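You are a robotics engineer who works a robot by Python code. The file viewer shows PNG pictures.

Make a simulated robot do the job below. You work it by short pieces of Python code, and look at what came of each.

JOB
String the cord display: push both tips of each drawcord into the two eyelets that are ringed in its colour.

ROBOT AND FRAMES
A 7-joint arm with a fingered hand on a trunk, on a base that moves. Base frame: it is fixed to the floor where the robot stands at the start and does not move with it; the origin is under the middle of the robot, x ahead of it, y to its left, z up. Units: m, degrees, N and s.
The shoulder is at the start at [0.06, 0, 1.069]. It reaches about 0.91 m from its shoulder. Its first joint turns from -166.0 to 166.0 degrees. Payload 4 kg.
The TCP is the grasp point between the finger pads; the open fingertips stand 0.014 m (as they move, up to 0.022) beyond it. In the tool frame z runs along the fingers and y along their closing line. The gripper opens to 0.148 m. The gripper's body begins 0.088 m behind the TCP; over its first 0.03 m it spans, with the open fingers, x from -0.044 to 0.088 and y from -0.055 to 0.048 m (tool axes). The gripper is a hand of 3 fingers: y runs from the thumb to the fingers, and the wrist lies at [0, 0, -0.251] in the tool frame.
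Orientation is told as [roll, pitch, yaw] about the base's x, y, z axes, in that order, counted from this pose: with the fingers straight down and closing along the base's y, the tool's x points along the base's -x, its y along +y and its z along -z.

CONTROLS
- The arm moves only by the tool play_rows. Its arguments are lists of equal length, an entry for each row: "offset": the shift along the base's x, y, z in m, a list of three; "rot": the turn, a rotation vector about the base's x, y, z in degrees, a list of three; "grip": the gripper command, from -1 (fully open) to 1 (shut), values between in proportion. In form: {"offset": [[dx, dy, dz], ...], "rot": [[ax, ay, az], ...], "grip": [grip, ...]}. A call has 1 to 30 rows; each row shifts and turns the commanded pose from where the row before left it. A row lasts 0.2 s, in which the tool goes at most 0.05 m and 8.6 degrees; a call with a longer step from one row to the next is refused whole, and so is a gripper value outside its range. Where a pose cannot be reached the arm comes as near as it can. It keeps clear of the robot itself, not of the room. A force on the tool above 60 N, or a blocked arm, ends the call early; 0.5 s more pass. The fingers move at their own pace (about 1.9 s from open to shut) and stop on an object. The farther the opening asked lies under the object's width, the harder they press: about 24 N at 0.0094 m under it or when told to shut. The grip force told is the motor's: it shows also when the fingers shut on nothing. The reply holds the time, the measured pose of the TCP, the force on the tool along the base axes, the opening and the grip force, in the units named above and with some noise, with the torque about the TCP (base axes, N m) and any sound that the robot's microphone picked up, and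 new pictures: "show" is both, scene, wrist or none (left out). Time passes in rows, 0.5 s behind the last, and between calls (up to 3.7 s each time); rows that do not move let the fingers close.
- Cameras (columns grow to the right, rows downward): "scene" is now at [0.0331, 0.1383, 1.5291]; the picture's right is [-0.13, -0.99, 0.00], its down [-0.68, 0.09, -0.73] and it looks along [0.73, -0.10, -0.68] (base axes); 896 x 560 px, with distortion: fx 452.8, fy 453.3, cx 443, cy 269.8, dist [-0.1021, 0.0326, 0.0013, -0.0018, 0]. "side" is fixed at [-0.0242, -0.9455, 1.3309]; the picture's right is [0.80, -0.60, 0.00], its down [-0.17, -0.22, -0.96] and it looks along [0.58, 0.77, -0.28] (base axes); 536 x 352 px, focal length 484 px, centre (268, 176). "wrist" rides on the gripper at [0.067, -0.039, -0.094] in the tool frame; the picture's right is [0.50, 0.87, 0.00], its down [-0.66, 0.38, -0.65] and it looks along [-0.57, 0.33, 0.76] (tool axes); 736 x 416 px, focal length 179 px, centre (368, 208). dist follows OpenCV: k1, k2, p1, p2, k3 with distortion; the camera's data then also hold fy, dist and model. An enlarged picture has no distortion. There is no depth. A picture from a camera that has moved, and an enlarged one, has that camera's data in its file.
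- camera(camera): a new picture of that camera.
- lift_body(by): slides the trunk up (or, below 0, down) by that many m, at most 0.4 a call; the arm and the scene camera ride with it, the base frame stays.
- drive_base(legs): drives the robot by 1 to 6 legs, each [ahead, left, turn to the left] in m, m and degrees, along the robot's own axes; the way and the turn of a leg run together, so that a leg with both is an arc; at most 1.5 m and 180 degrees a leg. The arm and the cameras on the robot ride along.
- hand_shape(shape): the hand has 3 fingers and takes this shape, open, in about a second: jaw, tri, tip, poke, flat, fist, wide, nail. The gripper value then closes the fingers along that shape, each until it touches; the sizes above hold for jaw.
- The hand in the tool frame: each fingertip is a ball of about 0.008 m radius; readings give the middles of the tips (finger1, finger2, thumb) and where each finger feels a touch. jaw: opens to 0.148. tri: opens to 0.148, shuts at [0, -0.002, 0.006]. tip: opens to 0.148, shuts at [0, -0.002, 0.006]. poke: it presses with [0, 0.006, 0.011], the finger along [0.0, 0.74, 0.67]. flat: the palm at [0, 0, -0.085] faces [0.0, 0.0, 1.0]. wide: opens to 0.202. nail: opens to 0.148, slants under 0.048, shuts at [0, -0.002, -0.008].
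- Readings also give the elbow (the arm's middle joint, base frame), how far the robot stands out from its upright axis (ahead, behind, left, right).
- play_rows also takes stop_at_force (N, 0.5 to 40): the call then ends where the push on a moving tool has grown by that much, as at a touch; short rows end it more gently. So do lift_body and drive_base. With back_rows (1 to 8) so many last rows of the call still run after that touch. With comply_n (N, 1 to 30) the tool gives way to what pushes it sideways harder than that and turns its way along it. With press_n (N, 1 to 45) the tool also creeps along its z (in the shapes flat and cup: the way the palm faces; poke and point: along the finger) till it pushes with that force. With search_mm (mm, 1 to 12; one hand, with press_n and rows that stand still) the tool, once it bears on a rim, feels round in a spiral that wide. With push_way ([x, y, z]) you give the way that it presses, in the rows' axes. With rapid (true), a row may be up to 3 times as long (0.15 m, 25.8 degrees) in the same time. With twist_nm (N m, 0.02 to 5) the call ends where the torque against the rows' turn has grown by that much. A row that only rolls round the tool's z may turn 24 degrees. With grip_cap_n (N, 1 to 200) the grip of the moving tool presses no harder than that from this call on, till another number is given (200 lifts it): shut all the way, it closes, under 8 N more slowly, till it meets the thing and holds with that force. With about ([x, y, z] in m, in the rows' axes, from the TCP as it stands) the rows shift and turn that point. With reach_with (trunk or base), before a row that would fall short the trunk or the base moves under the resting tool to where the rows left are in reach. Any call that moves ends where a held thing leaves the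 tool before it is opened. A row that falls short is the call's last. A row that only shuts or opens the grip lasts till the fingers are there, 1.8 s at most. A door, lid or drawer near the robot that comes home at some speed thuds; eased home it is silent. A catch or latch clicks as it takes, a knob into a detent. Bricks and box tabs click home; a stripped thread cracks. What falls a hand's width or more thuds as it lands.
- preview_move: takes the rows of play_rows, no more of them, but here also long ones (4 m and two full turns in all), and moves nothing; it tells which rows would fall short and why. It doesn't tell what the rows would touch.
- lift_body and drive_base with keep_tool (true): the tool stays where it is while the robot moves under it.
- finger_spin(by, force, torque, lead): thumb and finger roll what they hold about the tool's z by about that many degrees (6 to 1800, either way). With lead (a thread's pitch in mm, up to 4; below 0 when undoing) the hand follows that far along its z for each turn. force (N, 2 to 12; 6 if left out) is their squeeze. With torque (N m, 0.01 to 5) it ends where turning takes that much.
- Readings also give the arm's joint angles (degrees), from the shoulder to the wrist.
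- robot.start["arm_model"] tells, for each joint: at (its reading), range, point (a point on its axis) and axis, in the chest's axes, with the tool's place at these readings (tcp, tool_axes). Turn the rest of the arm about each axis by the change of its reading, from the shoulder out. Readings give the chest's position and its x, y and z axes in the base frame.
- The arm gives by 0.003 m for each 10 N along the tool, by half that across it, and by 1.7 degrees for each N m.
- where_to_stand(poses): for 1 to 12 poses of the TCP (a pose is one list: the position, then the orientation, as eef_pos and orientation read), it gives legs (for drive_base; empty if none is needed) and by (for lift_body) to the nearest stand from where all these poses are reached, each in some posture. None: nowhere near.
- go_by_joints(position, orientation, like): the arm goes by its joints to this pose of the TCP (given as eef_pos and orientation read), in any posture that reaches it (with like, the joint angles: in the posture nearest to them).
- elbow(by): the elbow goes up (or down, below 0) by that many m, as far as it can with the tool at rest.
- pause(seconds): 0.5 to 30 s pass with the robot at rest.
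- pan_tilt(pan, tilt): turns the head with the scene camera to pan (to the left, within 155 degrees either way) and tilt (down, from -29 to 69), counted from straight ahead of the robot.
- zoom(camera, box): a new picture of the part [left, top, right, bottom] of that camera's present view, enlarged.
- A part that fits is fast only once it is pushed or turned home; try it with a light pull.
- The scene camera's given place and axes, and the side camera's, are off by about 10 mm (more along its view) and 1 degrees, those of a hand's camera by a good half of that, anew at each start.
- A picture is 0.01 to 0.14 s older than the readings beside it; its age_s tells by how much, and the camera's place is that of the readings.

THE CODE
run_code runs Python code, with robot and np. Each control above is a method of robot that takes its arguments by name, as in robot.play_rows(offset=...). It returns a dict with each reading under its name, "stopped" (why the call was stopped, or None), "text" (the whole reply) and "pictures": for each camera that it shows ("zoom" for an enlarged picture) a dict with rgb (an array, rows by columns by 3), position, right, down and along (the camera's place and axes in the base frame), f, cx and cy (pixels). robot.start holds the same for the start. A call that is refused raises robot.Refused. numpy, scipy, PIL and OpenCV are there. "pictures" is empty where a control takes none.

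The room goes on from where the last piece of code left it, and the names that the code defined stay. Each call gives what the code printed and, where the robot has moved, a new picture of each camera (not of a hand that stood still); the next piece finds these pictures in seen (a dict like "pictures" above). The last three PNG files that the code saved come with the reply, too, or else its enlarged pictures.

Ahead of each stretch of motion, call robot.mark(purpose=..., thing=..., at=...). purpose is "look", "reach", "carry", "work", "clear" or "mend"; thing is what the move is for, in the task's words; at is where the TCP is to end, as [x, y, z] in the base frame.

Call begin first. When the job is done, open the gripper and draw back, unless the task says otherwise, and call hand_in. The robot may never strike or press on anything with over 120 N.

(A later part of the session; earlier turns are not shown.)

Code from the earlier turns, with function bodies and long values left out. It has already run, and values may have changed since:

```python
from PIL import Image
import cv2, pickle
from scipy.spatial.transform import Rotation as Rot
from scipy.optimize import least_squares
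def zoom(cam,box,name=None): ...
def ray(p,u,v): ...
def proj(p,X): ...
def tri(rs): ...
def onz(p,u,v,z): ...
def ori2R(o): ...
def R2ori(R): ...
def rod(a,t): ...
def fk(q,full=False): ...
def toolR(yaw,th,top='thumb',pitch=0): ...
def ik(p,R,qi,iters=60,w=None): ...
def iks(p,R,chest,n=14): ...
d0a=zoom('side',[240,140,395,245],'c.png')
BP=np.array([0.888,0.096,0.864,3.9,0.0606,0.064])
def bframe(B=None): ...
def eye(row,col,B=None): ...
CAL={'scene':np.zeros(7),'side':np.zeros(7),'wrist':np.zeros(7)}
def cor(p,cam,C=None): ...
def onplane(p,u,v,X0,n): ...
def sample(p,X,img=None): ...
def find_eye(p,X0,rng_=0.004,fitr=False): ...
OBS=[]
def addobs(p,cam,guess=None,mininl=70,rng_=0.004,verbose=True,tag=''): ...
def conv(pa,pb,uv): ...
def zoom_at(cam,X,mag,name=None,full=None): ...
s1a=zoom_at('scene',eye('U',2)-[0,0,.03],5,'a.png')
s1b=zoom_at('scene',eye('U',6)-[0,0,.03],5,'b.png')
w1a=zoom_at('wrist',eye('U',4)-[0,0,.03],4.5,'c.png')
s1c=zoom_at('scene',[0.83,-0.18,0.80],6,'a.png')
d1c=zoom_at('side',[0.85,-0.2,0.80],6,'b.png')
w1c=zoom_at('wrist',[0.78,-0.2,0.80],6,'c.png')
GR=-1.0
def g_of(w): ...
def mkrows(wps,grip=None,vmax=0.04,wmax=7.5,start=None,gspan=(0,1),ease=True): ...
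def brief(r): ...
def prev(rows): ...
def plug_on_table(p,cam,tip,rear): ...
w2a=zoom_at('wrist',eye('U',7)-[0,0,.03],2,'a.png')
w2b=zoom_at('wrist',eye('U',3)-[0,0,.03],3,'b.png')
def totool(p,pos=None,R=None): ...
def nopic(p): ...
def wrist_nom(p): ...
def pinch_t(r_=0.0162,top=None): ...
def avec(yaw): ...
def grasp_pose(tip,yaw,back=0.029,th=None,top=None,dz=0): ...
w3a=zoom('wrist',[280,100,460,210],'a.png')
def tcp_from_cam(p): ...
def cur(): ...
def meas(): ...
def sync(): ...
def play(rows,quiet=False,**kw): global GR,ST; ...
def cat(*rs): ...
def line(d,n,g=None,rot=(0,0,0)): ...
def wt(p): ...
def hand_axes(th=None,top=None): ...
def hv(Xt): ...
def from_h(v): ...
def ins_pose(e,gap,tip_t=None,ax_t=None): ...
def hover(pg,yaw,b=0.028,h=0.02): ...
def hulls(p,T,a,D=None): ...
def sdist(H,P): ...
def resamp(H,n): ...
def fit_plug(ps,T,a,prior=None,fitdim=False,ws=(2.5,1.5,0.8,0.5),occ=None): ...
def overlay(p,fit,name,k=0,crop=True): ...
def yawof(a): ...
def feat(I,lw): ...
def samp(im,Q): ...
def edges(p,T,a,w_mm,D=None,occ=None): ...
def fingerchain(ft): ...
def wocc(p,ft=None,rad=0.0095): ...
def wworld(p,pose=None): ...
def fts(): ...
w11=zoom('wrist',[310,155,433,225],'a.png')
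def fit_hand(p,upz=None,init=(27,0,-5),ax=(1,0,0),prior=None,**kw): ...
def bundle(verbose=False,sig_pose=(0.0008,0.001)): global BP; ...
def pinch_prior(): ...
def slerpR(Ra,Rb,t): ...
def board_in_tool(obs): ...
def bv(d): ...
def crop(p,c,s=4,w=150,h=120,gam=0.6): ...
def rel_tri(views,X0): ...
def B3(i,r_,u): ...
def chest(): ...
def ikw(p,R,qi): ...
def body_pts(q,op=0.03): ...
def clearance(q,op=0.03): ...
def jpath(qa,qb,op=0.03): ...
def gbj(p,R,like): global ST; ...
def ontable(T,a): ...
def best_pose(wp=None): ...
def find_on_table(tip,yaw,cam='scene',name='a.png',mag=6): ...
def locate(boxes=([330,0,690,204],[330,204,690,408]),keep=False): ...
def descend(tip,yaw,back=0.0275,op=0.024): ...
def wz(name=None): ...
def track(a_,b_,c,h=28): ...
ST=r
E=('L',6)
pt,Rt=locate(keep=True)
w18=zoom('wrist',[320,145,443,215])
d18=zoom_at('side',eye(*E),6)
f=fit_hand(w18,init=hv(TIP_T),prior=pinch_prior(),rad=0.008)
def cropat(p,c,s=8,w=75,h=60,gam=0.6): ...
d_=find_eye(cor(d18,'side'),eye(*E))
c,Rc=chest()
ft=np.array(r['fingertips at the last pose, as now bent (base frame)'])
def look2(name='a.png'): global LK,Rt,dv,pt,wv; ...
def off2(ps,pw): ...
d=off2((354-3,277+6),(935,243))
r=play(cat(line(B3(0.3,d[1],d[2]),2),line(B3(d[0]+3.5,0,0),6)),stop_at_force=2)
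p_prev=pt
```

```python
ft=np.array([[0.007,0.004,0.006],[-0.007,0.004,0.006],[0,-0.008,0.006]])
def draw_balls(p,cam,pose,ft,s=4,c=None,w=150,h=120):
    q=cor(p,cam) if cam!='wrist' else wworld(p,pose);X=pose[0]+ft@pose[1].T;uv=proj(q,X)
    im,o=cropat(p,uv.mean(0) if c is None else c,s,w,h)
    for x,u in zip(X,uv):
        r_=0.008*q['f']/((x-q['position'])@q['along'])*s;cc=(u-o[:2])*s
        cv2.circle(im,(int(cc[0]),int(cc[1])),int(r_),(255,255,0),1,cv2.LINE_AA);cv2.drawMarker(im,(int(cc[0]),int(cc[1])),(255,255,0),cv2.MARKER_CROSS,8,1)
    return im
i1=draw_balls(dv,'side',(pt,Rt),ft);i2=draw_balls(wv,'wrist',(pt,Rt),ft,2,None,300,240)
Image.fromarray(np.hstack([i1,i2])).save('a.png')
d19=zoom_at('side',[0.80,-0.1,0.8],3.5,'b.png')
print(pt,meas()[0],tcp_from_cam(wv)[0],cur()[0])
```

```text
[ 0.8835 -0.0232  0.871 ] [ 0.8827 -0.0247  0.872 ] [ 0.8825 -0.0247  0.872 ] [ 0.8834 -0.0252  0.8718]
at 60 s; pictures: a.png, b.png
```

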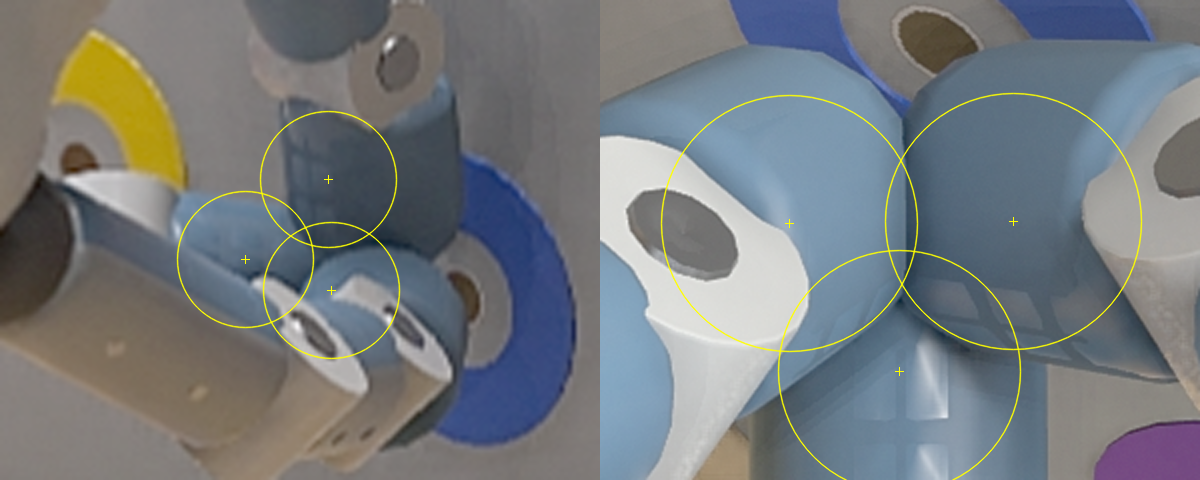

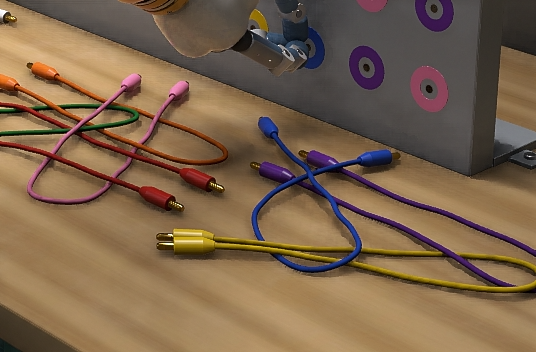

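```python
def bundle(verbose=False,sig_pose=(0.0009,0.001)):
    global BP
    cams=['scene','side','wrist']
    pri={'scene':[.008,.008,.015,.015,.015,.015,.001],'side':[.008,.008,.015,.015,.015,.015,.001],'wrist':[.004,.004,.02,.009,.009,.009,.001]}
    def res(x,rep=False):
        B=x[:6];C={c:x[6+7*i:13+7*i] for i,c in enumerate(cams)};out=[C[c]/pri[c] for c in cams]+[[(B[2]-0.0578-0.7995)/0.001,(C['wrist'][2]+0.0152)/0.0004]]
        for o in OBS:
            pc=cor(o['p'],o['cam'],C)
            X=np.array([eye(*e,B) for e in o['e']]) if 'e' in o else o['X']
            dist=np.linalg.norm(X-pc['position'],axis=1)
            if 'e' in o:
                k=o['k'];sh=x[27+3*k:30+3*k];X=X-sh;out.append(sh/(sig_pose[0]+sig_pose[1]*dist.mean()))
            e=(proj(pc,X)-o['uv'])/pc['f']*dist[:,None]
            s=o.get('s',0.00012+0.0002*dist.mean());out.append((e/s).ravel())
            if rep:print(o['cam'],len(X),'res mm',(np.abs(e).max()*1e3).round(2),(sh*1e3).round(1) if 'e' in o else (e*1e3).round(1).tolist())
        return np.concatenate(out)
    keys={}
    for o in OBS:
        if 'e' in o:o['k']=keys.setdefault((o['cam'],)+tuple(np.round(o['p']['position'],3)),len(keys))
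    x0=np.r_[BP,np.concatenate([CAL[c] for c in cams]),np.zeros(3*len(keys))]
    s=least_squares(res,x0,x_scale='jac',loss='soft_l1',f_scale=3,max_nfev=15);BP=s.x[:6]
    for i,c in enumerate(cams):CAL[c]=s.x[6+7*i:13+7*i]
    print('board',BP,'rms',np.sqrt(np.mean(s.fun**2)))
    for i,c in enumerate(cams):print(c,CAL[c])
    if verbose:res(s.x,True)
bundle(True)
pt,Rt=locate()
i1=draw_balls(dv,'side',(pt,Rt),ft);i2=draw_balls(wv,'wrist',(pt,Rt),ft,2,None,300,240)
Image.fromarray(np.hstack([i1,i2])).save('a.png')
f=fit_hand(w11,-0.005,init=(24,1,-5),fitdim=True)
for p_,cam,uv in[(s1a,'scene',(108,476)),(s1b,'scene',(800,381)),(w2a,'wrist',(323,247)),(w1a,'wrist',(69,30))]:
    print(cam,onplane(cor(p_,cam),*uv,eye('L',4),bframe()[0]))
for p_,cam,uv in[(s1a,'scene',(0,186)),(s1b,'scene',(843,93)),(w2a,'wrist',(540,190))]:
    print('top',cam,onplane(cor(p_,cam),*uv,eye('L',4),bframe()[0]))
```

```text
board [0.9064 0.0998 0.8558 3.4066 0.0619 0.0649] rms 0.8698069316490515
scene [-0.0031  0.0001 -0.0033  0.0145 -0.0003 -0.0012 -0.    ]
side [ 0.0048  0.0075  0.0027 -0.0031 -0.0003  0.0015 -0.    ]
wrist [-0.0025  0.0015 -0.0095  0.0026 -0.007   0.0063  0.0004]
scene 12 res mm 0.1 [0.2 0.3 0.1]
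scene 12 res mm 0.09 [0.2 0.3 0.1]
side 18 res mm 0.17 [-0.  0. -0.]
wrist 14 res mm 0.14 [ 0.3 -1.  -0.5]
scene 10 res mm 0.08 [-0.1  0.   0. ]
scene 11 res mm 0.09 [-0.1  0.   0. ]
wrist 16 res mm 0.25 [ 0.8 -1.7 -0.4]
wrist 3 res mm 0.1 [0.  1.3 0.1]
wrist 2 res mm 0.06 [-0.9 -0.4 -1. ]
wrist 3 res mm 0.08 [0.  1.3 0.2]
scene 4 res mm 0.1 [-0.1  0.   0. ]
scene 10 res mm 0.07 [ 0.1 -0.4 -0.1]
wrist 5 res mm 0.13 [ 0.8 -0.3 -1.2]
wrist 3 res mm 2.19 [[0.5, 2.2], [0.0, -0.1], [-1.4, 2.2]]
wrist 1 res mm 5.44 [[0.2, 5.4]]
wrist 4 res mm 0.12 [0.6 1.2 0.5]
wrist 1 res mm 0.05 [0.6 1.2 0.5]
wrist 12 res mm 0.41 [-0.6 -1.3  0.4]
wrist 5 res mm 0.22 [-0.6 -0.7 -0.2]
wrist 4 res mm 0.27 [-0.6 -0.7 -0.2]
wrist 4 res mm 0.15 [ 0.6  0.6 -0.6]
wrist 2 res mm 0.34 [ 0.6  0.6 -0.6]
eyelets 5
pose fix mm/mrad [ 1.1  1.4 -1.   0.2 -0.2 -1.3] max res 1.4
tip [25.5 -0.7 -5. ] at 27 [-1.4  0.  -5. ] yaw -1.6 pitch 0.0 51 49 [12.01 19.51  7.33  5.23  2.67  2.58]
scene [0.8893 0.3873 0.7985]
scene [ 0.9236 -0.1888  0.7979]
wrist [ 0.9236 -0.1885  0.7989]
wrist [ 0.9235 -0.1872  0.7983]
top scene [0.8896 0.3821 0.9661]
top scene [ 0.9235 -0.1878  0.9648]
top wrist [ 0.9237 -0.19    0.9644]
at 60 s; pictures: a.png
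```

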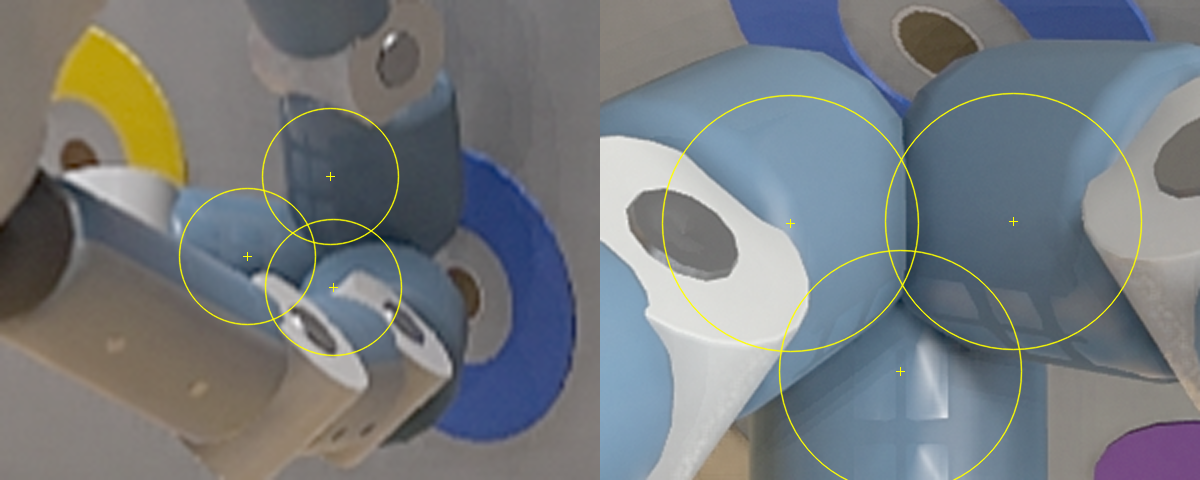

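```python
def bundle(along=None,verbose=False,sig_pose=(0.0009,0.001),nfev=8):
    global BP
    cams=['scene','side','wrist']
    pri={'scene':[.008,.008,.015,.015,.015,.015,.001],'side':[.008,.008,.015,.015,.015,.015,.001],'wrist':[.004,.004,.02,.009,.009,.009,.001]}
    def res(x,rep=False):
        B=x[:6];C={c:x[6+7*i:13+7*i] for i,c in enumerate(cams)};out=[C[c]/pri[c] for c in cams]+[[0 if along is None else (C['wrist'][2]-along)/0.0002]]
        for o in OBS:
            pc=cor(o['p'],o['cam'],C)
            X=np.array([eye(*e,B) for e in o['e']]) if 'e' in o else o['X']
            dist=np.linalg.norm(X-pc['position'],axis=1)
            if 'e' in o:
                k=o['k'];sh=x[27+3*k:30+3*k];X=X-sh;out.append(sh/(sig_pose[0]+sig_pose[1]*dist.mean()))
            e=(proj(pc,X)-o['uv'])/pc['f']*dist[:,None]
            s=o.get('s',0.00012+0.0002*dist.mean());out.append((e/s).ravel())
            if rep:print(o['cam'],len(X),'res mm',(np.abs(e).max()*1e3).round(2),(sh*1e3).round(1) if 'e' in o else (e*1e3).round(1).tolist())
        return np.concatenate(out)
    keys={}
    for o in OBS:
        if 'e' in o:o['k']=keys.setdefault((o['cam'],)+tuple(np.round(o['p']['position'],3)),len(keys))
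    x=np.r_[BP,np.concatenate([CAL[c] for c in cams]),np.zeros(3*len(keys))]
    for it in range(3):
        r0=res(x);J=np.stack([(res(x+1e-6*np.eye(len(x))[i])-r0)/1e-6 for i in range(len(x))],1);x=x-np.linalg.lstsq(J,r0,rcond=None)[0]
    BP=x[:6]
    for i,c in enumerate(cams):CAL[c]=x[6+7*i:13+7*i]
    print('along',along,'chi2 %.1f'%(res(x)**2).sum(),'board',BP,'wrist',CAL['wrist'])
    if verbose:res(x,True);print(CAL)
for al in(None,-0.009,-0.012,-0.015):
    bundle(al)
    print('  plug axis z',tri([ray(cor(s1c,'scene'),415,121),ray(cor(w1c,'wrist'),301,352),ray(cor(w2a,'wrist'),314,259),ray(cor(w3a,'wrist'),343,251)])[0][2].round(4),tri([ray(cor(s1c,'scene'),173,272),ray(cor(w1c,'wrist'),497,349),ray(cor(w2b,'wrist'),553,151),ray(cor(d1c,'side'),59,91)])[0][2].round(4),'board foot',onplane(cor(w2a,'wrist'),323,247,eye('L',4),bframe()[0])[2].round(4))
```

```text
along None chi2 73.7 board [0.904  0.0999 0.8584 3.471  0.0619 0.0649] wrist [-0.0027  0.0025 -0.0124  0.0035 -0.0054  0.0056  0.0004]
  plug axis z 0.8058 0.8046 board foot 0.8021
along -0.009 chi2 83.5 board [0.9057 0.0988 0.8562 3.4671 0.0618 0.0648] wrist [-0.0027  0.0022 -0.0091  0.0034 -0.0056  0.0056  0.0002]
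  plug axis z 0.8058 0.8028 board foot 0.7995
along -0.012 chi2 73.8 board [0.9042 0.0997 0.8581 3.4705 0.0619 0.0649] wrist [-0.0027  0.0024 -0.012   0.0035 -0.0054  0.0056  0.0004]
  plug axis z 0.8058 0.8044 board foot 0.8017
along -0.015 chi2 79.2 board [0.9027 0.1007 0.86   3.4737 0.062  0.065 ] wrist [-0.0028  0.0027 -0.0149  0.0036 -0.0052  0.0055  0.0005]
  plug axis z 0.8058 0.8061 board foot 0.804
at 60 s; pictures: none, as the robot has not moved
```

```python
bundle(-0.0137,True);ZT=0.7998
pt,Rt=locate()
i1=draw_balls(dv,'side',(pt,Rt),ft);i2=draw_balls(wv,'wrist',(pt,Rt),ft,2,None,300,240)
Image.fromarray(np.hstack([i1,i2])).save('a.png')
for p_,cam,uv in[(s1a,'scene',(0,186)),(s1b,'scene',(843,93)),(w2a,'wrist',(540,190)),(d0a,'side',(493,140))]:
    print('top',cam,onplane(cor(p_,cam),*uv,eye('L',4),bframe()[0]))
TH=52;ah,lf,upv=hand_axes();f=fit_hand(w11,-0.005,init=(26,0,-5),fitdim=True);TH=56;ah,lf,upv=hand_axes()
A,B,y_,L=plug_on_table(d19,'side',(260,118),(275,135));print(A,B,y_)
f=find_on_table(B+0.038*avec(y_),y_,'side','b.png')
```

```text
along -0.0137 chi2 75.0 board [0.9034 0.1003 0.8592 3.4723 0.0619 0.0649] wrist [-0.0027  0.0026 -0.0137  0.0035 -0.0053  0.0056  0.0004]
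scene 12 res mm 0.11 [0.1 0.2 0.2]
scene 12 res mm 0.08 [0.1 0.2 0.2]
side 18 res mm 0.16 [ 0.1 -0.2 -0.4]
wrist 14 res mm 0.12 [-0.2 -0.6 -0.3]
scene 10 res mm 0.06 [-0.1  0.1  0. ]
scene 11 res mm 0.07 [-0.1  0.1  0. ]
wrist 16 res mm 0.19 [ 0.4 -0.9 -0.5]
wrist 3 res mm 0.11 [-0.3  0.8 -0. ]
wrist 2 res mm 0.02 [-0.7 -0.8 -0.8]
wrist 3 res mm 0.12 [0.2 0.9 0.4]
scene 4 res mm 0.1 [-0.1  0.1  0. ]
scene 10 res mm 0.06 [ 0.1 -0.4 -0.2]
wrist 5 res mm 0.18 [ 0.8 -1.  -1. ]
wrist 3 res mm 1.76 [[-0.1, 1.8], [-0.1, -1.3], [-0.9, 1.7]]
wrist 1 res mm 2.67 [[0.1, 2.7]]
wrist 4 res mm 0.13 [0.1 0.  0.8]
wrist 1 res mm 0.04 [0.1 0.  0.8]
wrist 12 res mm 0.48 [-0.6  0.1  0.6]
wrist 5 res mm 0.19 [-0.5  1.   0.1]
wrist 4 res mm 0.22 [-0.5  1.   0.1]
wrist 4 res mm 0.1 [ 0.6 -0.6 -0.2]
wrist 2 res mm 0.23 [ 0.6 -0.6 -0.2]
{'scene': array([-0.0031, -0.0011, -0.008 ,  0.0137, -0.0004, -0.0021, -0.    ]), 'side': array([ 0.0022,  0.0045, -0.0008, -0.003 , -0.0006,  0.0009, -0.    ]), 'wrist': array([-0.0027,  0.0026, -0.0137,  0.0035, -0.0053,  0.0056,  0.0004])}
eyelets 5
pose fix mm/mrad [ 1.   0.3 -0.5  1.1  0.4 -1.4] max res 1.3
top scene [0.8862 0.3826 0.9696]
top scene [ 0.9208 -0.1874  0.9683]
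top wrist [ 0.9209 -0.189   0.9681]
top side [ 0.921  -0.1905  0.9706]
tip [23.8  0.1 -5. ] at 27 [-3.2 -0.5 -5. ] yaw 1.2 pitch 0.0 53 51 [11.73 19.23  7.48  5.4   2.7   2.6 ]
[ 0.8668 -0.0152  0.8058] [ 0.8518 -0.0488  0.8058] 65.8810834055388
side tip [ 0.87   -0.0138  0.8051] yaw 61.9 pitch -0.5 92 63
at 60 s; pictures: a.png, b.png
```

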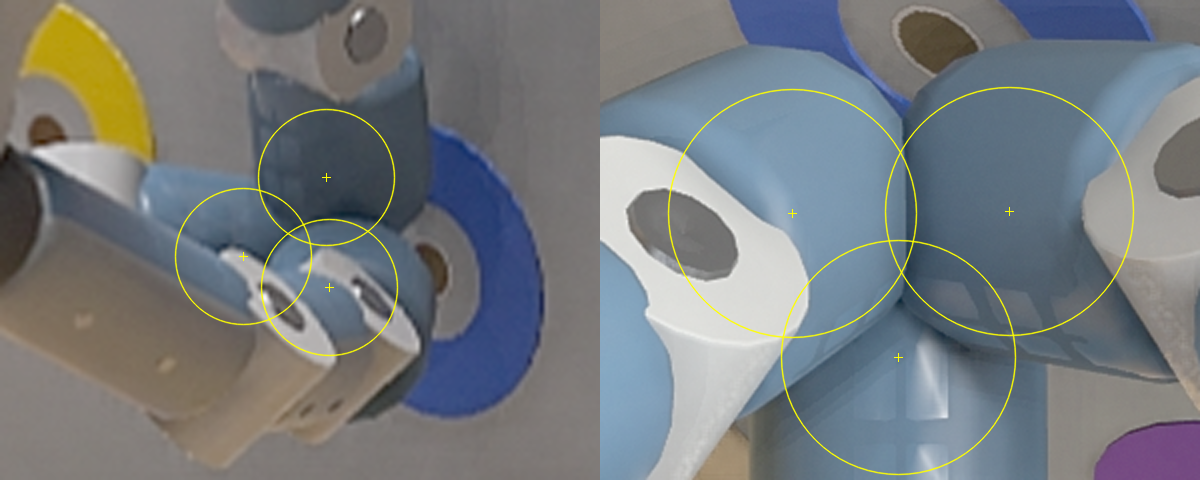

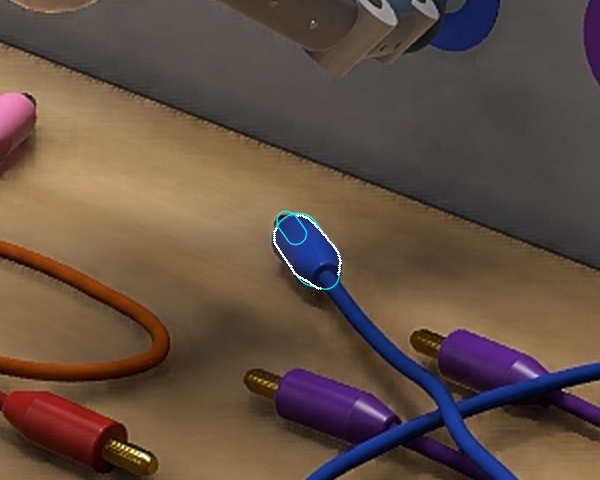

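```python
DIM=np.array([0.0118,0.0193,0.0078,0.0055,0.003,0.00252]);ZB=0.969
tip,yaw=f['T'],yawof(f['a']);sync()
pg,Rg=grasp_pose(tip,yaw,back=0.029);p,R=cur()
robot.mark(purpose='mend',thing='blue drawcord tip',at=pg.tolist())
def chk(rows,op=0.03):
    # rough clearance along the rows with my own arm model
    p,R=cur();q=np.array(ST['joint angles']);out=[]
    for o,w_ in zip(rows['offset'],rows['rot']):
        p=p+o;R=Rot.from_rotvec(w_,degrees=True).as_matrix()@R;q,ok=ikw(p,R,q);out.append(clearance(q,op)+(ok,))
    out=np.array(out,float);print('rows',len(out),'clear board %.3f table %.3f'%tuple(out[:,:2].min(0)),'ik',out[:,2].all(),'q end',q.round(0));return out
rows=mkrows([(p+B3(-28,8,0),slerpR(R,Rg,0.25)),(hover(pg,yaw)+[0,0,0.012],slerpR(R,Rg,0.85)),(hover(pg,yaw),Rg)],g_of(0.028),vmax=0.025,gspan=(0.2,0.8));o=chk(rows)
r=play(rows)
def approach_fix(tip,yaw,name='a.png'):
    global pt,Rt
    pt,Rt=locate();zz=zoom_at('wrist',np.r_[tip[:2],ZT+0.0055]-0.02*avec(yaw),6);pc=wworld(zz,(pt,Rt))
    f=fit_plug([pc],np.r_[tip[:2],ZT+0.0055],avec(yaw),prior=ontable,ws=(4,3,2,1.2,0.7,0.5));overlay(pc,f,name)
    print('tip',f['T'],'shift',((f['T']-tip)*1000).round(1),'yaw %.1f pitch %.1f'%(yawof(f['a']),np.degrees(np.arcsin(f['a'][2]))),f['n'],f['inl'],'cmd-true',((cur()[0]-pt)*1000).round(1));return f
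f=approach_fix(tip,yaw)
```

```text
rows 9 clear board 0.011 table 0.015 ik True q end [  33.   60.   20.   85. -122.  -48.  110.]
t: 61.9 | eef_pos: [0.8416, -0.0646, 0.8361] | orientation: [36.6, 45.7, -72.2] | wrist_force: [0.0, -0.6, 0.2] | torque: [0.0, 0.0, -0.02] | grip_width: 0.0273 | grip_force: 0.1 | fingertips: [[0.019, 0.0111, 0.0051], [-0.0187, 0.0106, 0.0055], [-0.0007, -0.0224, 0.0055]] | joint angles: [31.5, 59.4, 16.9, 85.5, -119.7, -49.1, 108.5] | elbow: [0.5177, -0.2197, 1.2091] | joints allow a turn about the tool's z of: [70.0, -300.0]
eyelets 10
pose fix mm/mrad [ 1.   0.3  1.2  2.2 -1.4 -0.1] max res 1.6
tip [ 0.8683 -0.0154  0.8052] shift [-1.7 -1.6  0.1] yaw 64.0 pitch -0.2 99 95 cmd-true [ 1.2 -0.1  1. ]
at 62 s; pictures: scene, wrist, side, a.png
```

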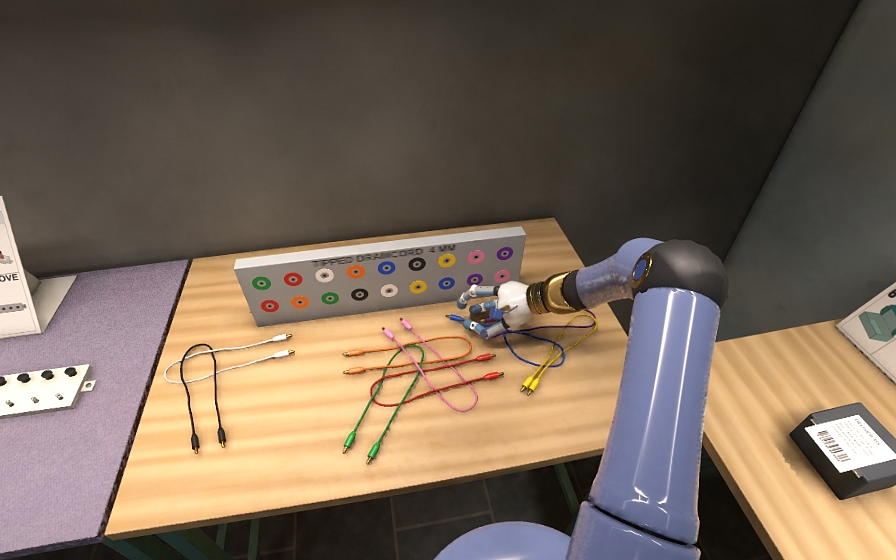

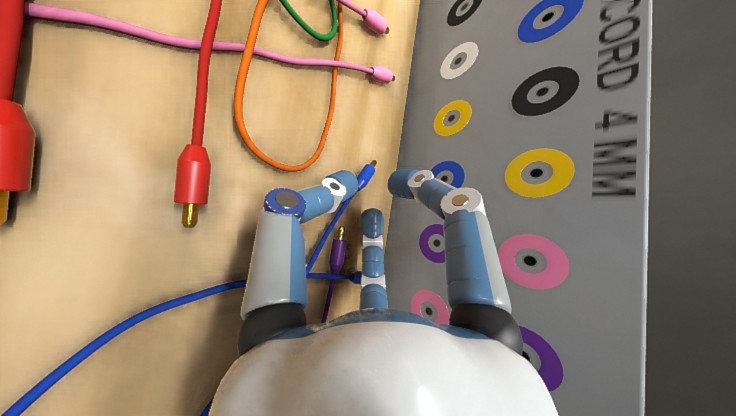

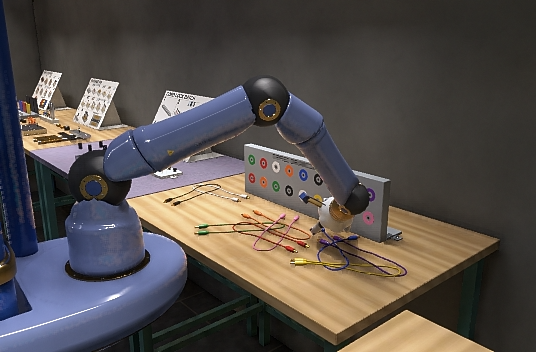

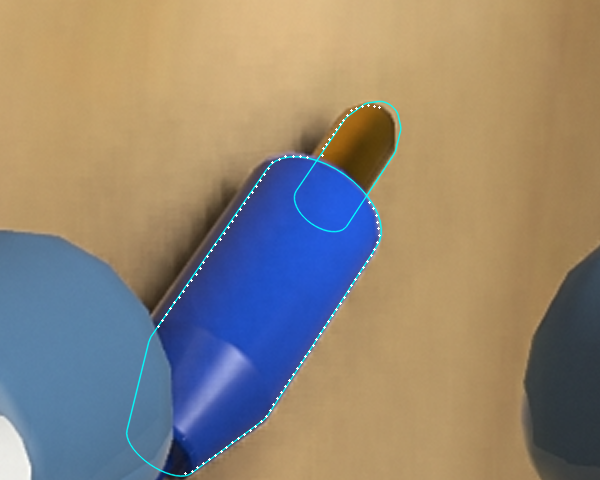

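```python
tip,yaw=f['T'],yawof(f['a'])
def descend(tip,yaw,back=0.0285,op=0.024):
    pg,Rg=grasp_pose(tip,yaw,back=back,dz=0.0028)
    rows=cat(mkrows([(pg+[0,0,0.011]-0.008*avec(yaw),Rg),(pg+[0,0,0.003],Rg)],vmax=0.005),line([0,0,-0.008],8,g_of(op)))
    r=play(rows,stop_at_force=3);print('dz at touch',((cur()[0]-pg)*1000).round(1));fts();return r
def pinch(da=0,dl=0,cap=4,yaw_=None):
    y=yawof(cur()[1]@ah);a=avec(y);l=avec(y+90)
    fz=ST['wrist_force'][2];extra=max(0,3.5-fz)*0.0003
    rows=cat(line(da/1000*a+dl/1000*l+[0,0,-0.0012-extra],1,g_of(0.017)),line([0,0,-0.0012],1,g_of(0.017)),line([0,0,0],1,1.0),line([0,0,-0.0022],3,1.0))
    r=play(rows,grip_cap_n=cap);fts();return r
r=descend(tip,yaw)
w20=wz();f=fit_hand(w20,-0.0050,init=(28,0,-5));overlay(f['q'],f,'a.png')
h=hv(f['T']);lat=hv(f['T']-f['a']*0.028)[1]
if abs(h[0]-28.5)<4 and abs(lat)<3.5:
    r=pinch(h[0]-29,lat*0.8)
    robot.mark(purpose='carry',thing='blue drawcord tip',at=[0.905,-0.01,0.99])
    r=play(line([-0.003,0,0.02],3));fts()
    w21=wz();f=fit_hand(w21,init=(29,0,-2),prior=pinch_prior(),rad=0.008);overlay(f['q'],f,'b.png')
```

```text
t: 65.2 | eef_pos: [0.855, -0.0423, 0.8213] | orientation: [36.4, 45.7, -70.4] | wrist_force: [0.6, 1.0, 1.1] | torque: [-0.01, 0.02, 0.01] | grip_width: 0.0228 | grip_force: 0.1 | fingertips: [[0.0174, 0.0096, 0.0067], [-0.0169, 0.0101, 0.0063], [-0.0002, -0.0199, 0.0063]] | touch: [-, -, [-0.0051, -0.0213, 0.0151]] | joint angles: [29.1, 63.4, 18.0, 80.7, -121.8, -48.3, 110.4] | elbow: [0.5318, -0.2117, 1.1878] | joints allow a turn about the tool's z of: [60.0, -300.0] | stopped in row 14: the force on the tool changed by as much as was asked; the commanded pose now lies on the row's line, as far along as the tool got
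cmd [ 0.8557 -0.0415  0.8202]
dz at touch [ 0.  -0.2 -0.3]
[[16.4, 0.4, 22.7], [-0.4, -17.2, -1.5], [-0.7, 17.1, -2.0]] touch [None, None, [3.8, 15.9, -11.0]]
tip [28.5  1.3 -5. ] at 27 [ 1.5  0.4 -5. ] yaw 1.7 pitch -0.1 103 73 
t: 67.0 | eef_pos: [0.8553, -0.0422, 0.8167] | orientation: [36.4, 45.9, -70.3] | wrist_force: [-1.1, 0.0, 6.7] | torque: [0.06, 0.06, 0.02] | grip_width: 0.0174 | grip_force: 3.6 | fingertips: [[0.0084, 0.0049, 0.003], [-0.0111, 0.0071, 0.0049], [-0.0003, -0.0138, 0.0045]] | touch: [-, [-0.0089, 0.0016, 0.0045], [-0.0042, -0.013, 0.011]] | joint angles: [29.1, 64.0, 17.9, 80.5, -121.6, -48.3, 109.9] | elbow: [0.5345, -0.213, 1.1842] | joints allow a turn about the tool's z of: [60.0, -300.0]
[[7.6, -0.0, 16.3], [0.4, -11.7, 2.2], [-0.6, 11.8, 1.5]] touch [None, [-0.4, -5.8, 1.7], [3.2, 9.2, -4.6]]
t: 68.0 | eef_pos: [0.8526, -0.0402, 0.8354] | orientation: [36.4, 45.6, -70.4] | wrist_force: [-0.1, -0.1, -0.1] | torque: [-0.01, -0.01, 0.0] | grip_width: 0.0169 | grip_force: 3.2 | fingertips: [[0.0087, 0.0057, 0.0044], [-0.0111, 0.0072, 0.0039], [0.0002, -0.015, 0.0048]] | touch: [-, [-0.009, -0.0008, 0.0062], [-0.0037, -0.01, 0.0056]] | joint angles: [29.2, 60.9, 17.7, 82.9, -121.1, -48.5, 110.5] | elbow: [0.5278, -0.2072, 1.2049] | joints allow a turn about the tool's z of: [60.0, -300.0]
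[[9.2, -0.6, 16.1], [-0.4, -11.8, 2.8], [-0.4, 13.1, 1.2]] touch [None, [0.3, -3.8, -0.3], [-0.2, 6.8, 0.0]]
tip [28.6  0.6 -1.4] at 27 [ 1.6  0.3 -0.8] yaw 0.5 pitch -1.3 48 35
at 68 s; pictures: scene, wrist, side, a.png, b.png
```

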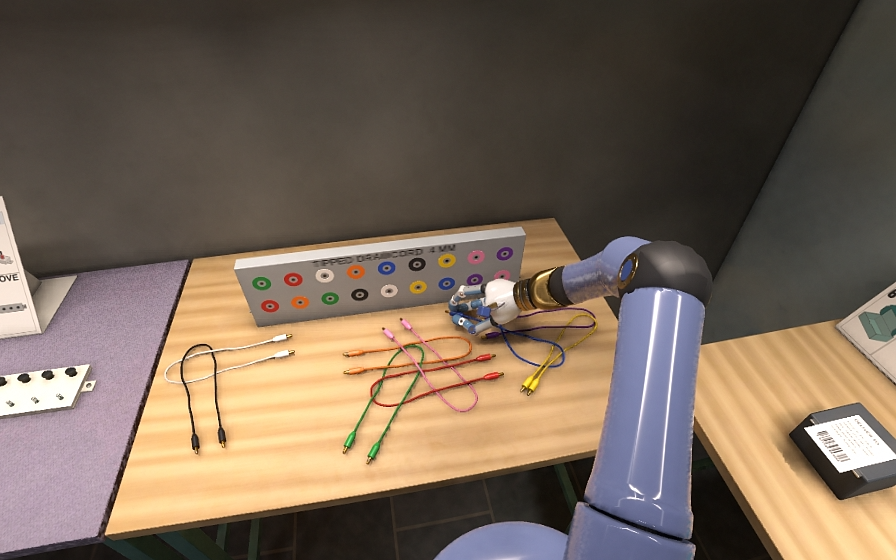

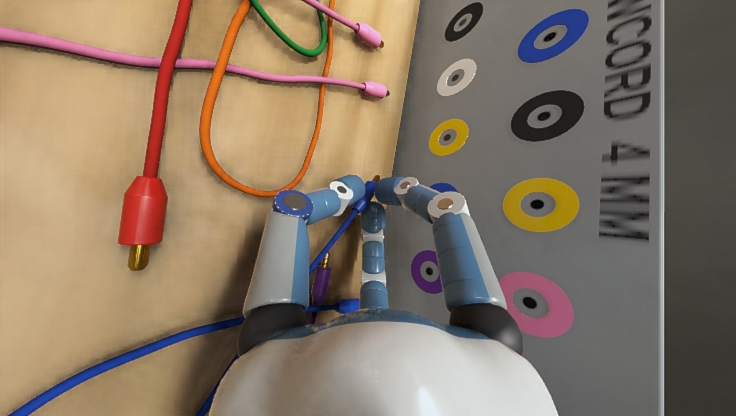

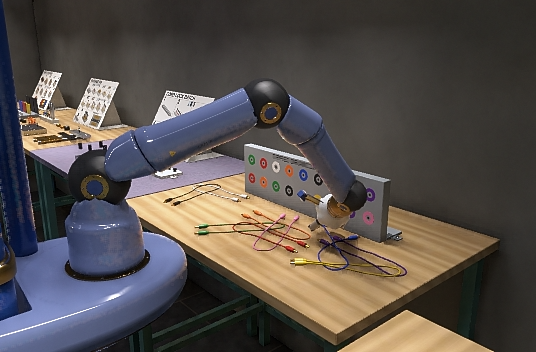

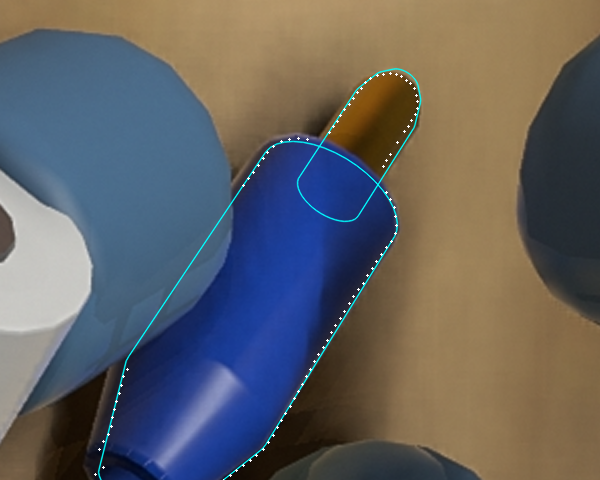

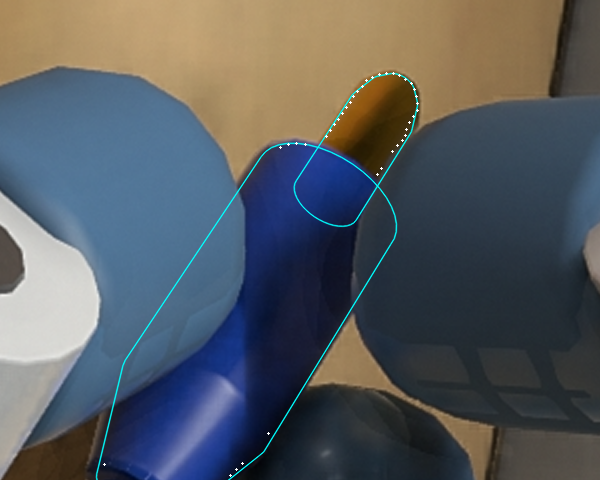

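```python
def handR(a,U):
    a=np.array(a,float);a/=np.linalg.norm(a);U=np.array(U,float);U-=a*(a@U);U/=np.linalg.norm(U)
    return np.stack([a,np.cross(U,a),U],1)@np.stack([ah,lf,upv],0)
RHO=42
def edge_frame(side):
    n,rv,u=bframe();return -side*rv,-n*np.sin(np.radians(RHO))+u*np.cos(np.radians(RHO))   # side=+1: pin points left
def edge_pt(col): return np.r_[eye('U',col)[:2],ZB]
def edge_pose(col,side,gap,ct):
    a,U=edge_frame(side);R=handR(a,U);return edge_pt(col)+U*(0.0056+gap)-R@ct,R
CT=pinch_t()+from_h([0,0.3,-0.9])/1000
SIDE=1;ECOL=6.2
pe,Re=edge_pose(ECOL,SIDE,0.009,CT);p,R=cur()
rows=mkrows([(pe+B3(-48,0,-75),slerpR(R,Re,0.45)),(pe+B3(-24,0,6),slerpR(R,Re,0.92)),(pe,Re)],vmax=0.025,wmax=6);o=chk(rows,0.012);print(o[:,0].round(3));prev(rows)
```

```text
rows 10 clear board 0.011 table 0.026 ik True q end [  32.   58.   27.   65. -131.  -64.   81.]
[0.034 0.034 0.033 0.032 0.03  0.025 0.023 0.028 0.018 0.011]
10 rows: every row is in reach
fingertips at the last pose, as now bent (base frame): [[0.89, -0.028, 0.993], [0.908, -0.036, 0.99], [0.891, -0.037, 0.973]]
at 68 s; pictures: scene, wrist, side
```

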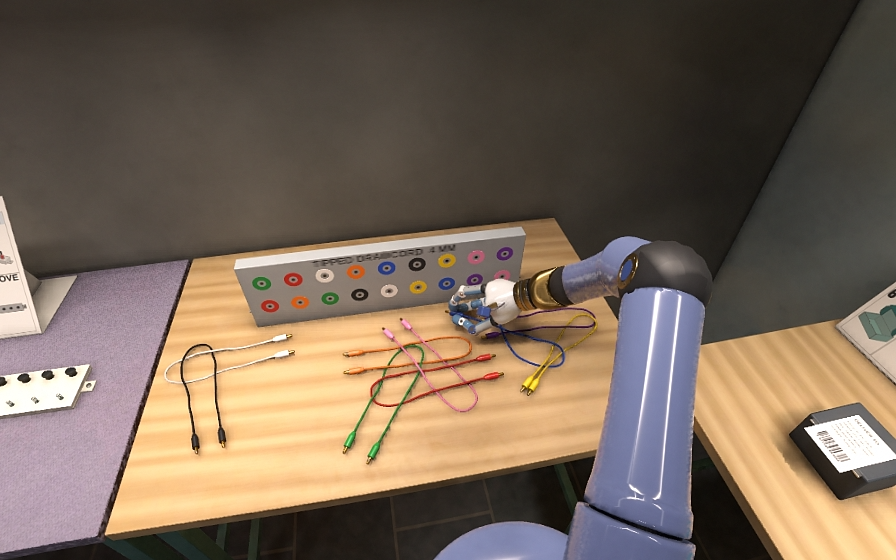

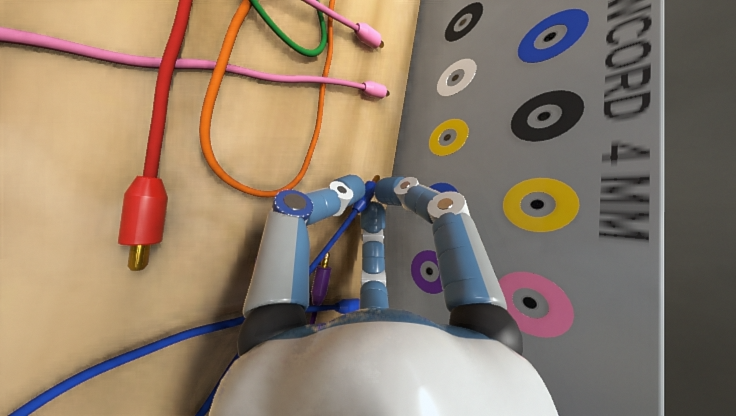

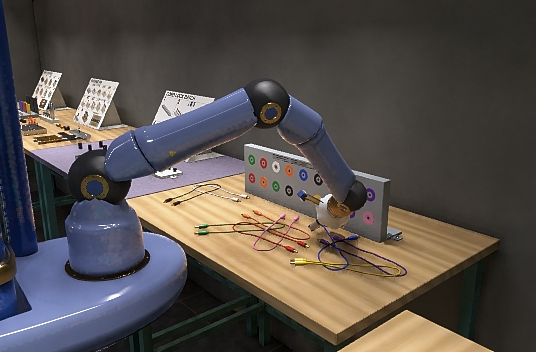

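```python
r=play(rows);fts()
def edge_look(name='a.png'):
    global pt,Rt
    pt,Rt=locate();a,U=edge_frame(SIDE);L=np.cross(U,a)
    d=pt+Rt@CT-edge_pt(ECOL);print('axis - edge (ahead,left,up)',(np.array([d@a,d@L,d@U])*1000).round(1),'cmd-true',((cur()[0]-pt)*1000).round(1))
    w=zoom('wrist',[280,120,460,260]);q=wworld(w,(pt,Rt));im=w['rgb'].copy()
    for s in np.arange(-0.08,0.08,0.004):
        u=proj(q,edge_pt(ECOL)+a*s)[0];cv2.circle(im,(int(u[0]),int(u[1])),1,(255,0,0),-1)
    Image.fromarray(im).save(name);return np.array([d@a,d@L,d@U])
de=edge_look();s22=zoom_at('scene',cur()[0],6,'b.png');d22=zoom_at('side',cur()[0],6,'c.png')
```

```text
t: 70.6 | eef_pos: [0.8929, -0.035, 0.9888] | orientation: [64.9, 11.4, -26.0] | wrist_force: [0.2, 0.2, 0.3] | torque: [0.02, 0.0, -0.05] | grip_width: 0.0169 | grip_force: 2.6 | fingertips: [[0.0093, 0.0061, 0.0046], [-0.0128, 0.0066, 0.0044], [0.0003, -0.0156, 0.0054]] | touch: [-, [-0.0089, -0.0006, 0.0053], [-0.0038, -0.0117, 0.0051]] | joint angles: [31.8, 57.9, 26.3, 66.2, -130.6, -64.4, 81.1] | elbow: [0.5152, -0.2145, 1.2191] | joints allow a turn about the tool's z of: [90.0, -270.0]
[[9.7, -0.6, 16.6], [-1.0, -12.1, 1.0], [-0.0, 13.7, 0.7]] touch [None, [-0.4, -3.9, 0.4], [-1.2, 8.2, -0.5]]
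eyelets 9
pose fix mm/mrad [-0.5 -0.1 -0.6 -0.5 -0.1 -0.4] max res 2.3
axis - edge (ahead,left,up) [ 1.   1.6 15.4] cmd-true [ 1.8 -0.9  0.5]
at 71 s; pictures: scene, wrist, side, a.png, b.png, c.png
```

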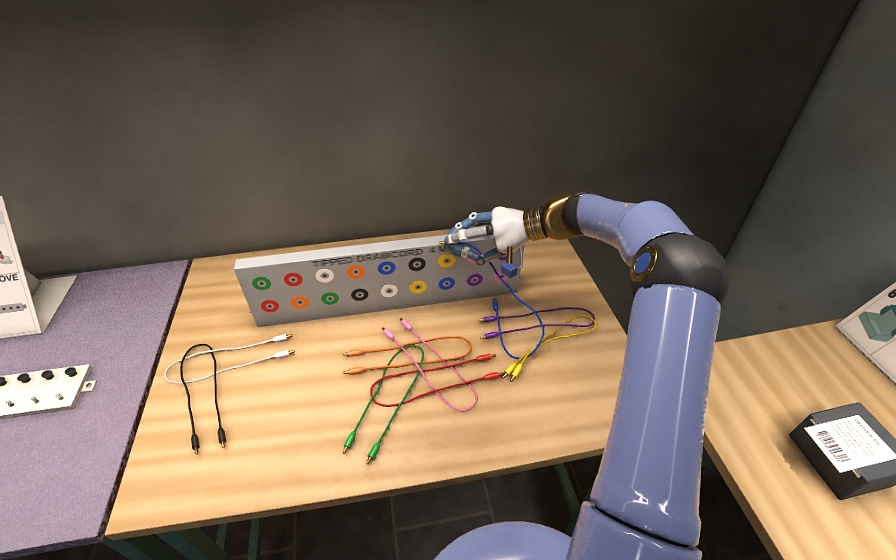

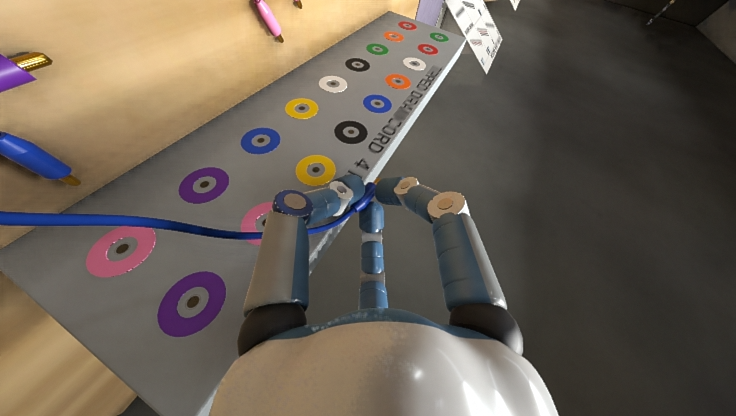

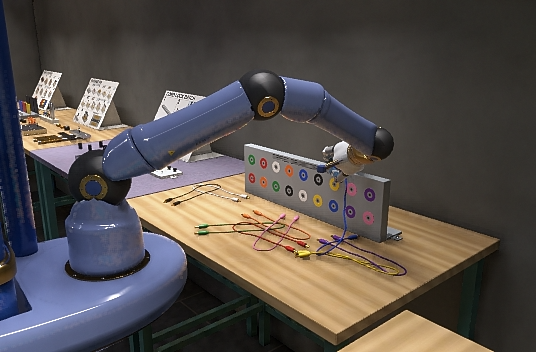

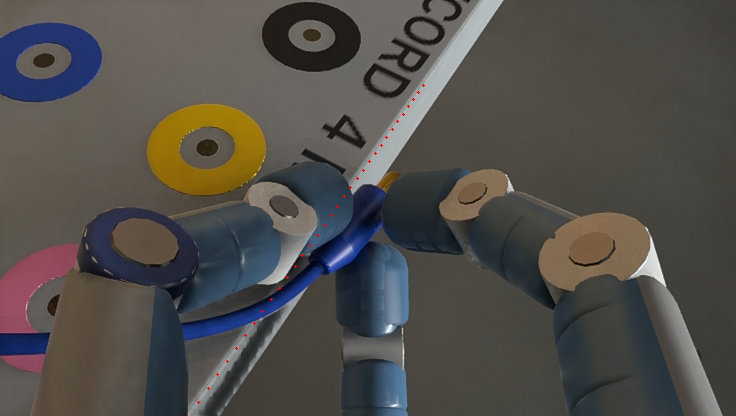

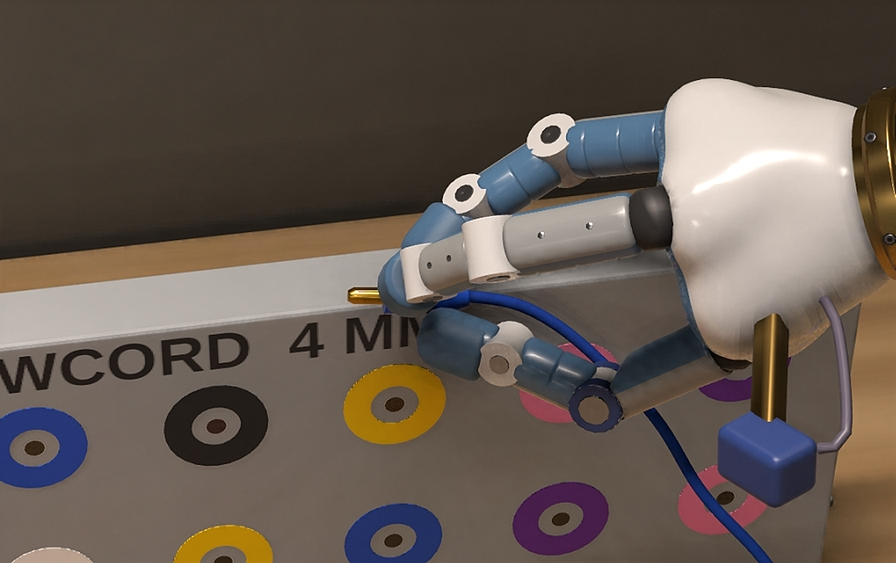

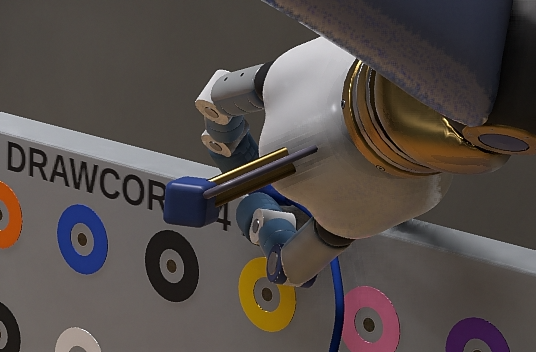

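```python
a,U=edge_frame(SIDE);L=np.cross(U,a)
robot.mark(purpose='work',thing='blue drawcord tip, seated in the fingers on the board edge',at=(cur()[0]-0.017*U).tolist())
r=play(cat(line(-0.002*L-0.007*U,2),line(-0.007*U,6)),stop_at_force=9);fts();print('force along U',np.array(ST['wrist_force'])@U,np.array(ST['wrist_force'])@L)
de=edge_look();s23=zoom_at('scene',cur()[0],6,'b.png')
```

```text
t: 72.8 | eef_pos: [0.9064, -0.0372, 0.9806] | orientation: [64.9, 11.4, -26.0] | wrist_force: [-1.1, -0.2, 4.1] | torque: [0.0, -0.02, 0.0] | grip_width: 0.0166 | grip_force: 4.2 | fingertips: [[0.0091, 0.0048, 0.0028], [-0.0108, 0.0088, 0.0042], [-0.0003, -0.0135, 0.0042]] | touch: [[0.0035, 0.002, 0.0073], [-0.0072, 0.0036, 0.0049], [-0.0033, -0.0094, 0.0038]] | joint angles: [30.4, 60.8, 25.3, 61.6, -131.0, -65.5, 82.1] | elbow: [0.5258, -0.2085, 1.2037] | joints allow a turn about the tool's z of: [90.0, -270.0]
[[7.8, 0.4, 16.9], [0.4, -13.0, 3.5], [-0.7, 11.5, 1.8]] touch [[8.0, 0.0, 9.2], [1.3, -6.7, 3.5], [-1.4, 6.5, 1.6]]
force along U 3.7896915640699844 -1.9184749760461524
eyelets 9
pose fix mm/mrad [-0.9 -1.7 -0.4 -0.1  1.3 -1.6] max res 3.0
axis - edge (ahead,left,up) [-1.7 -1.4  2. ] cmd-true [ 1.3  1.8 -0.7]
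at 73 s; pictures: scene, wrist, side, a.png, b.png
```

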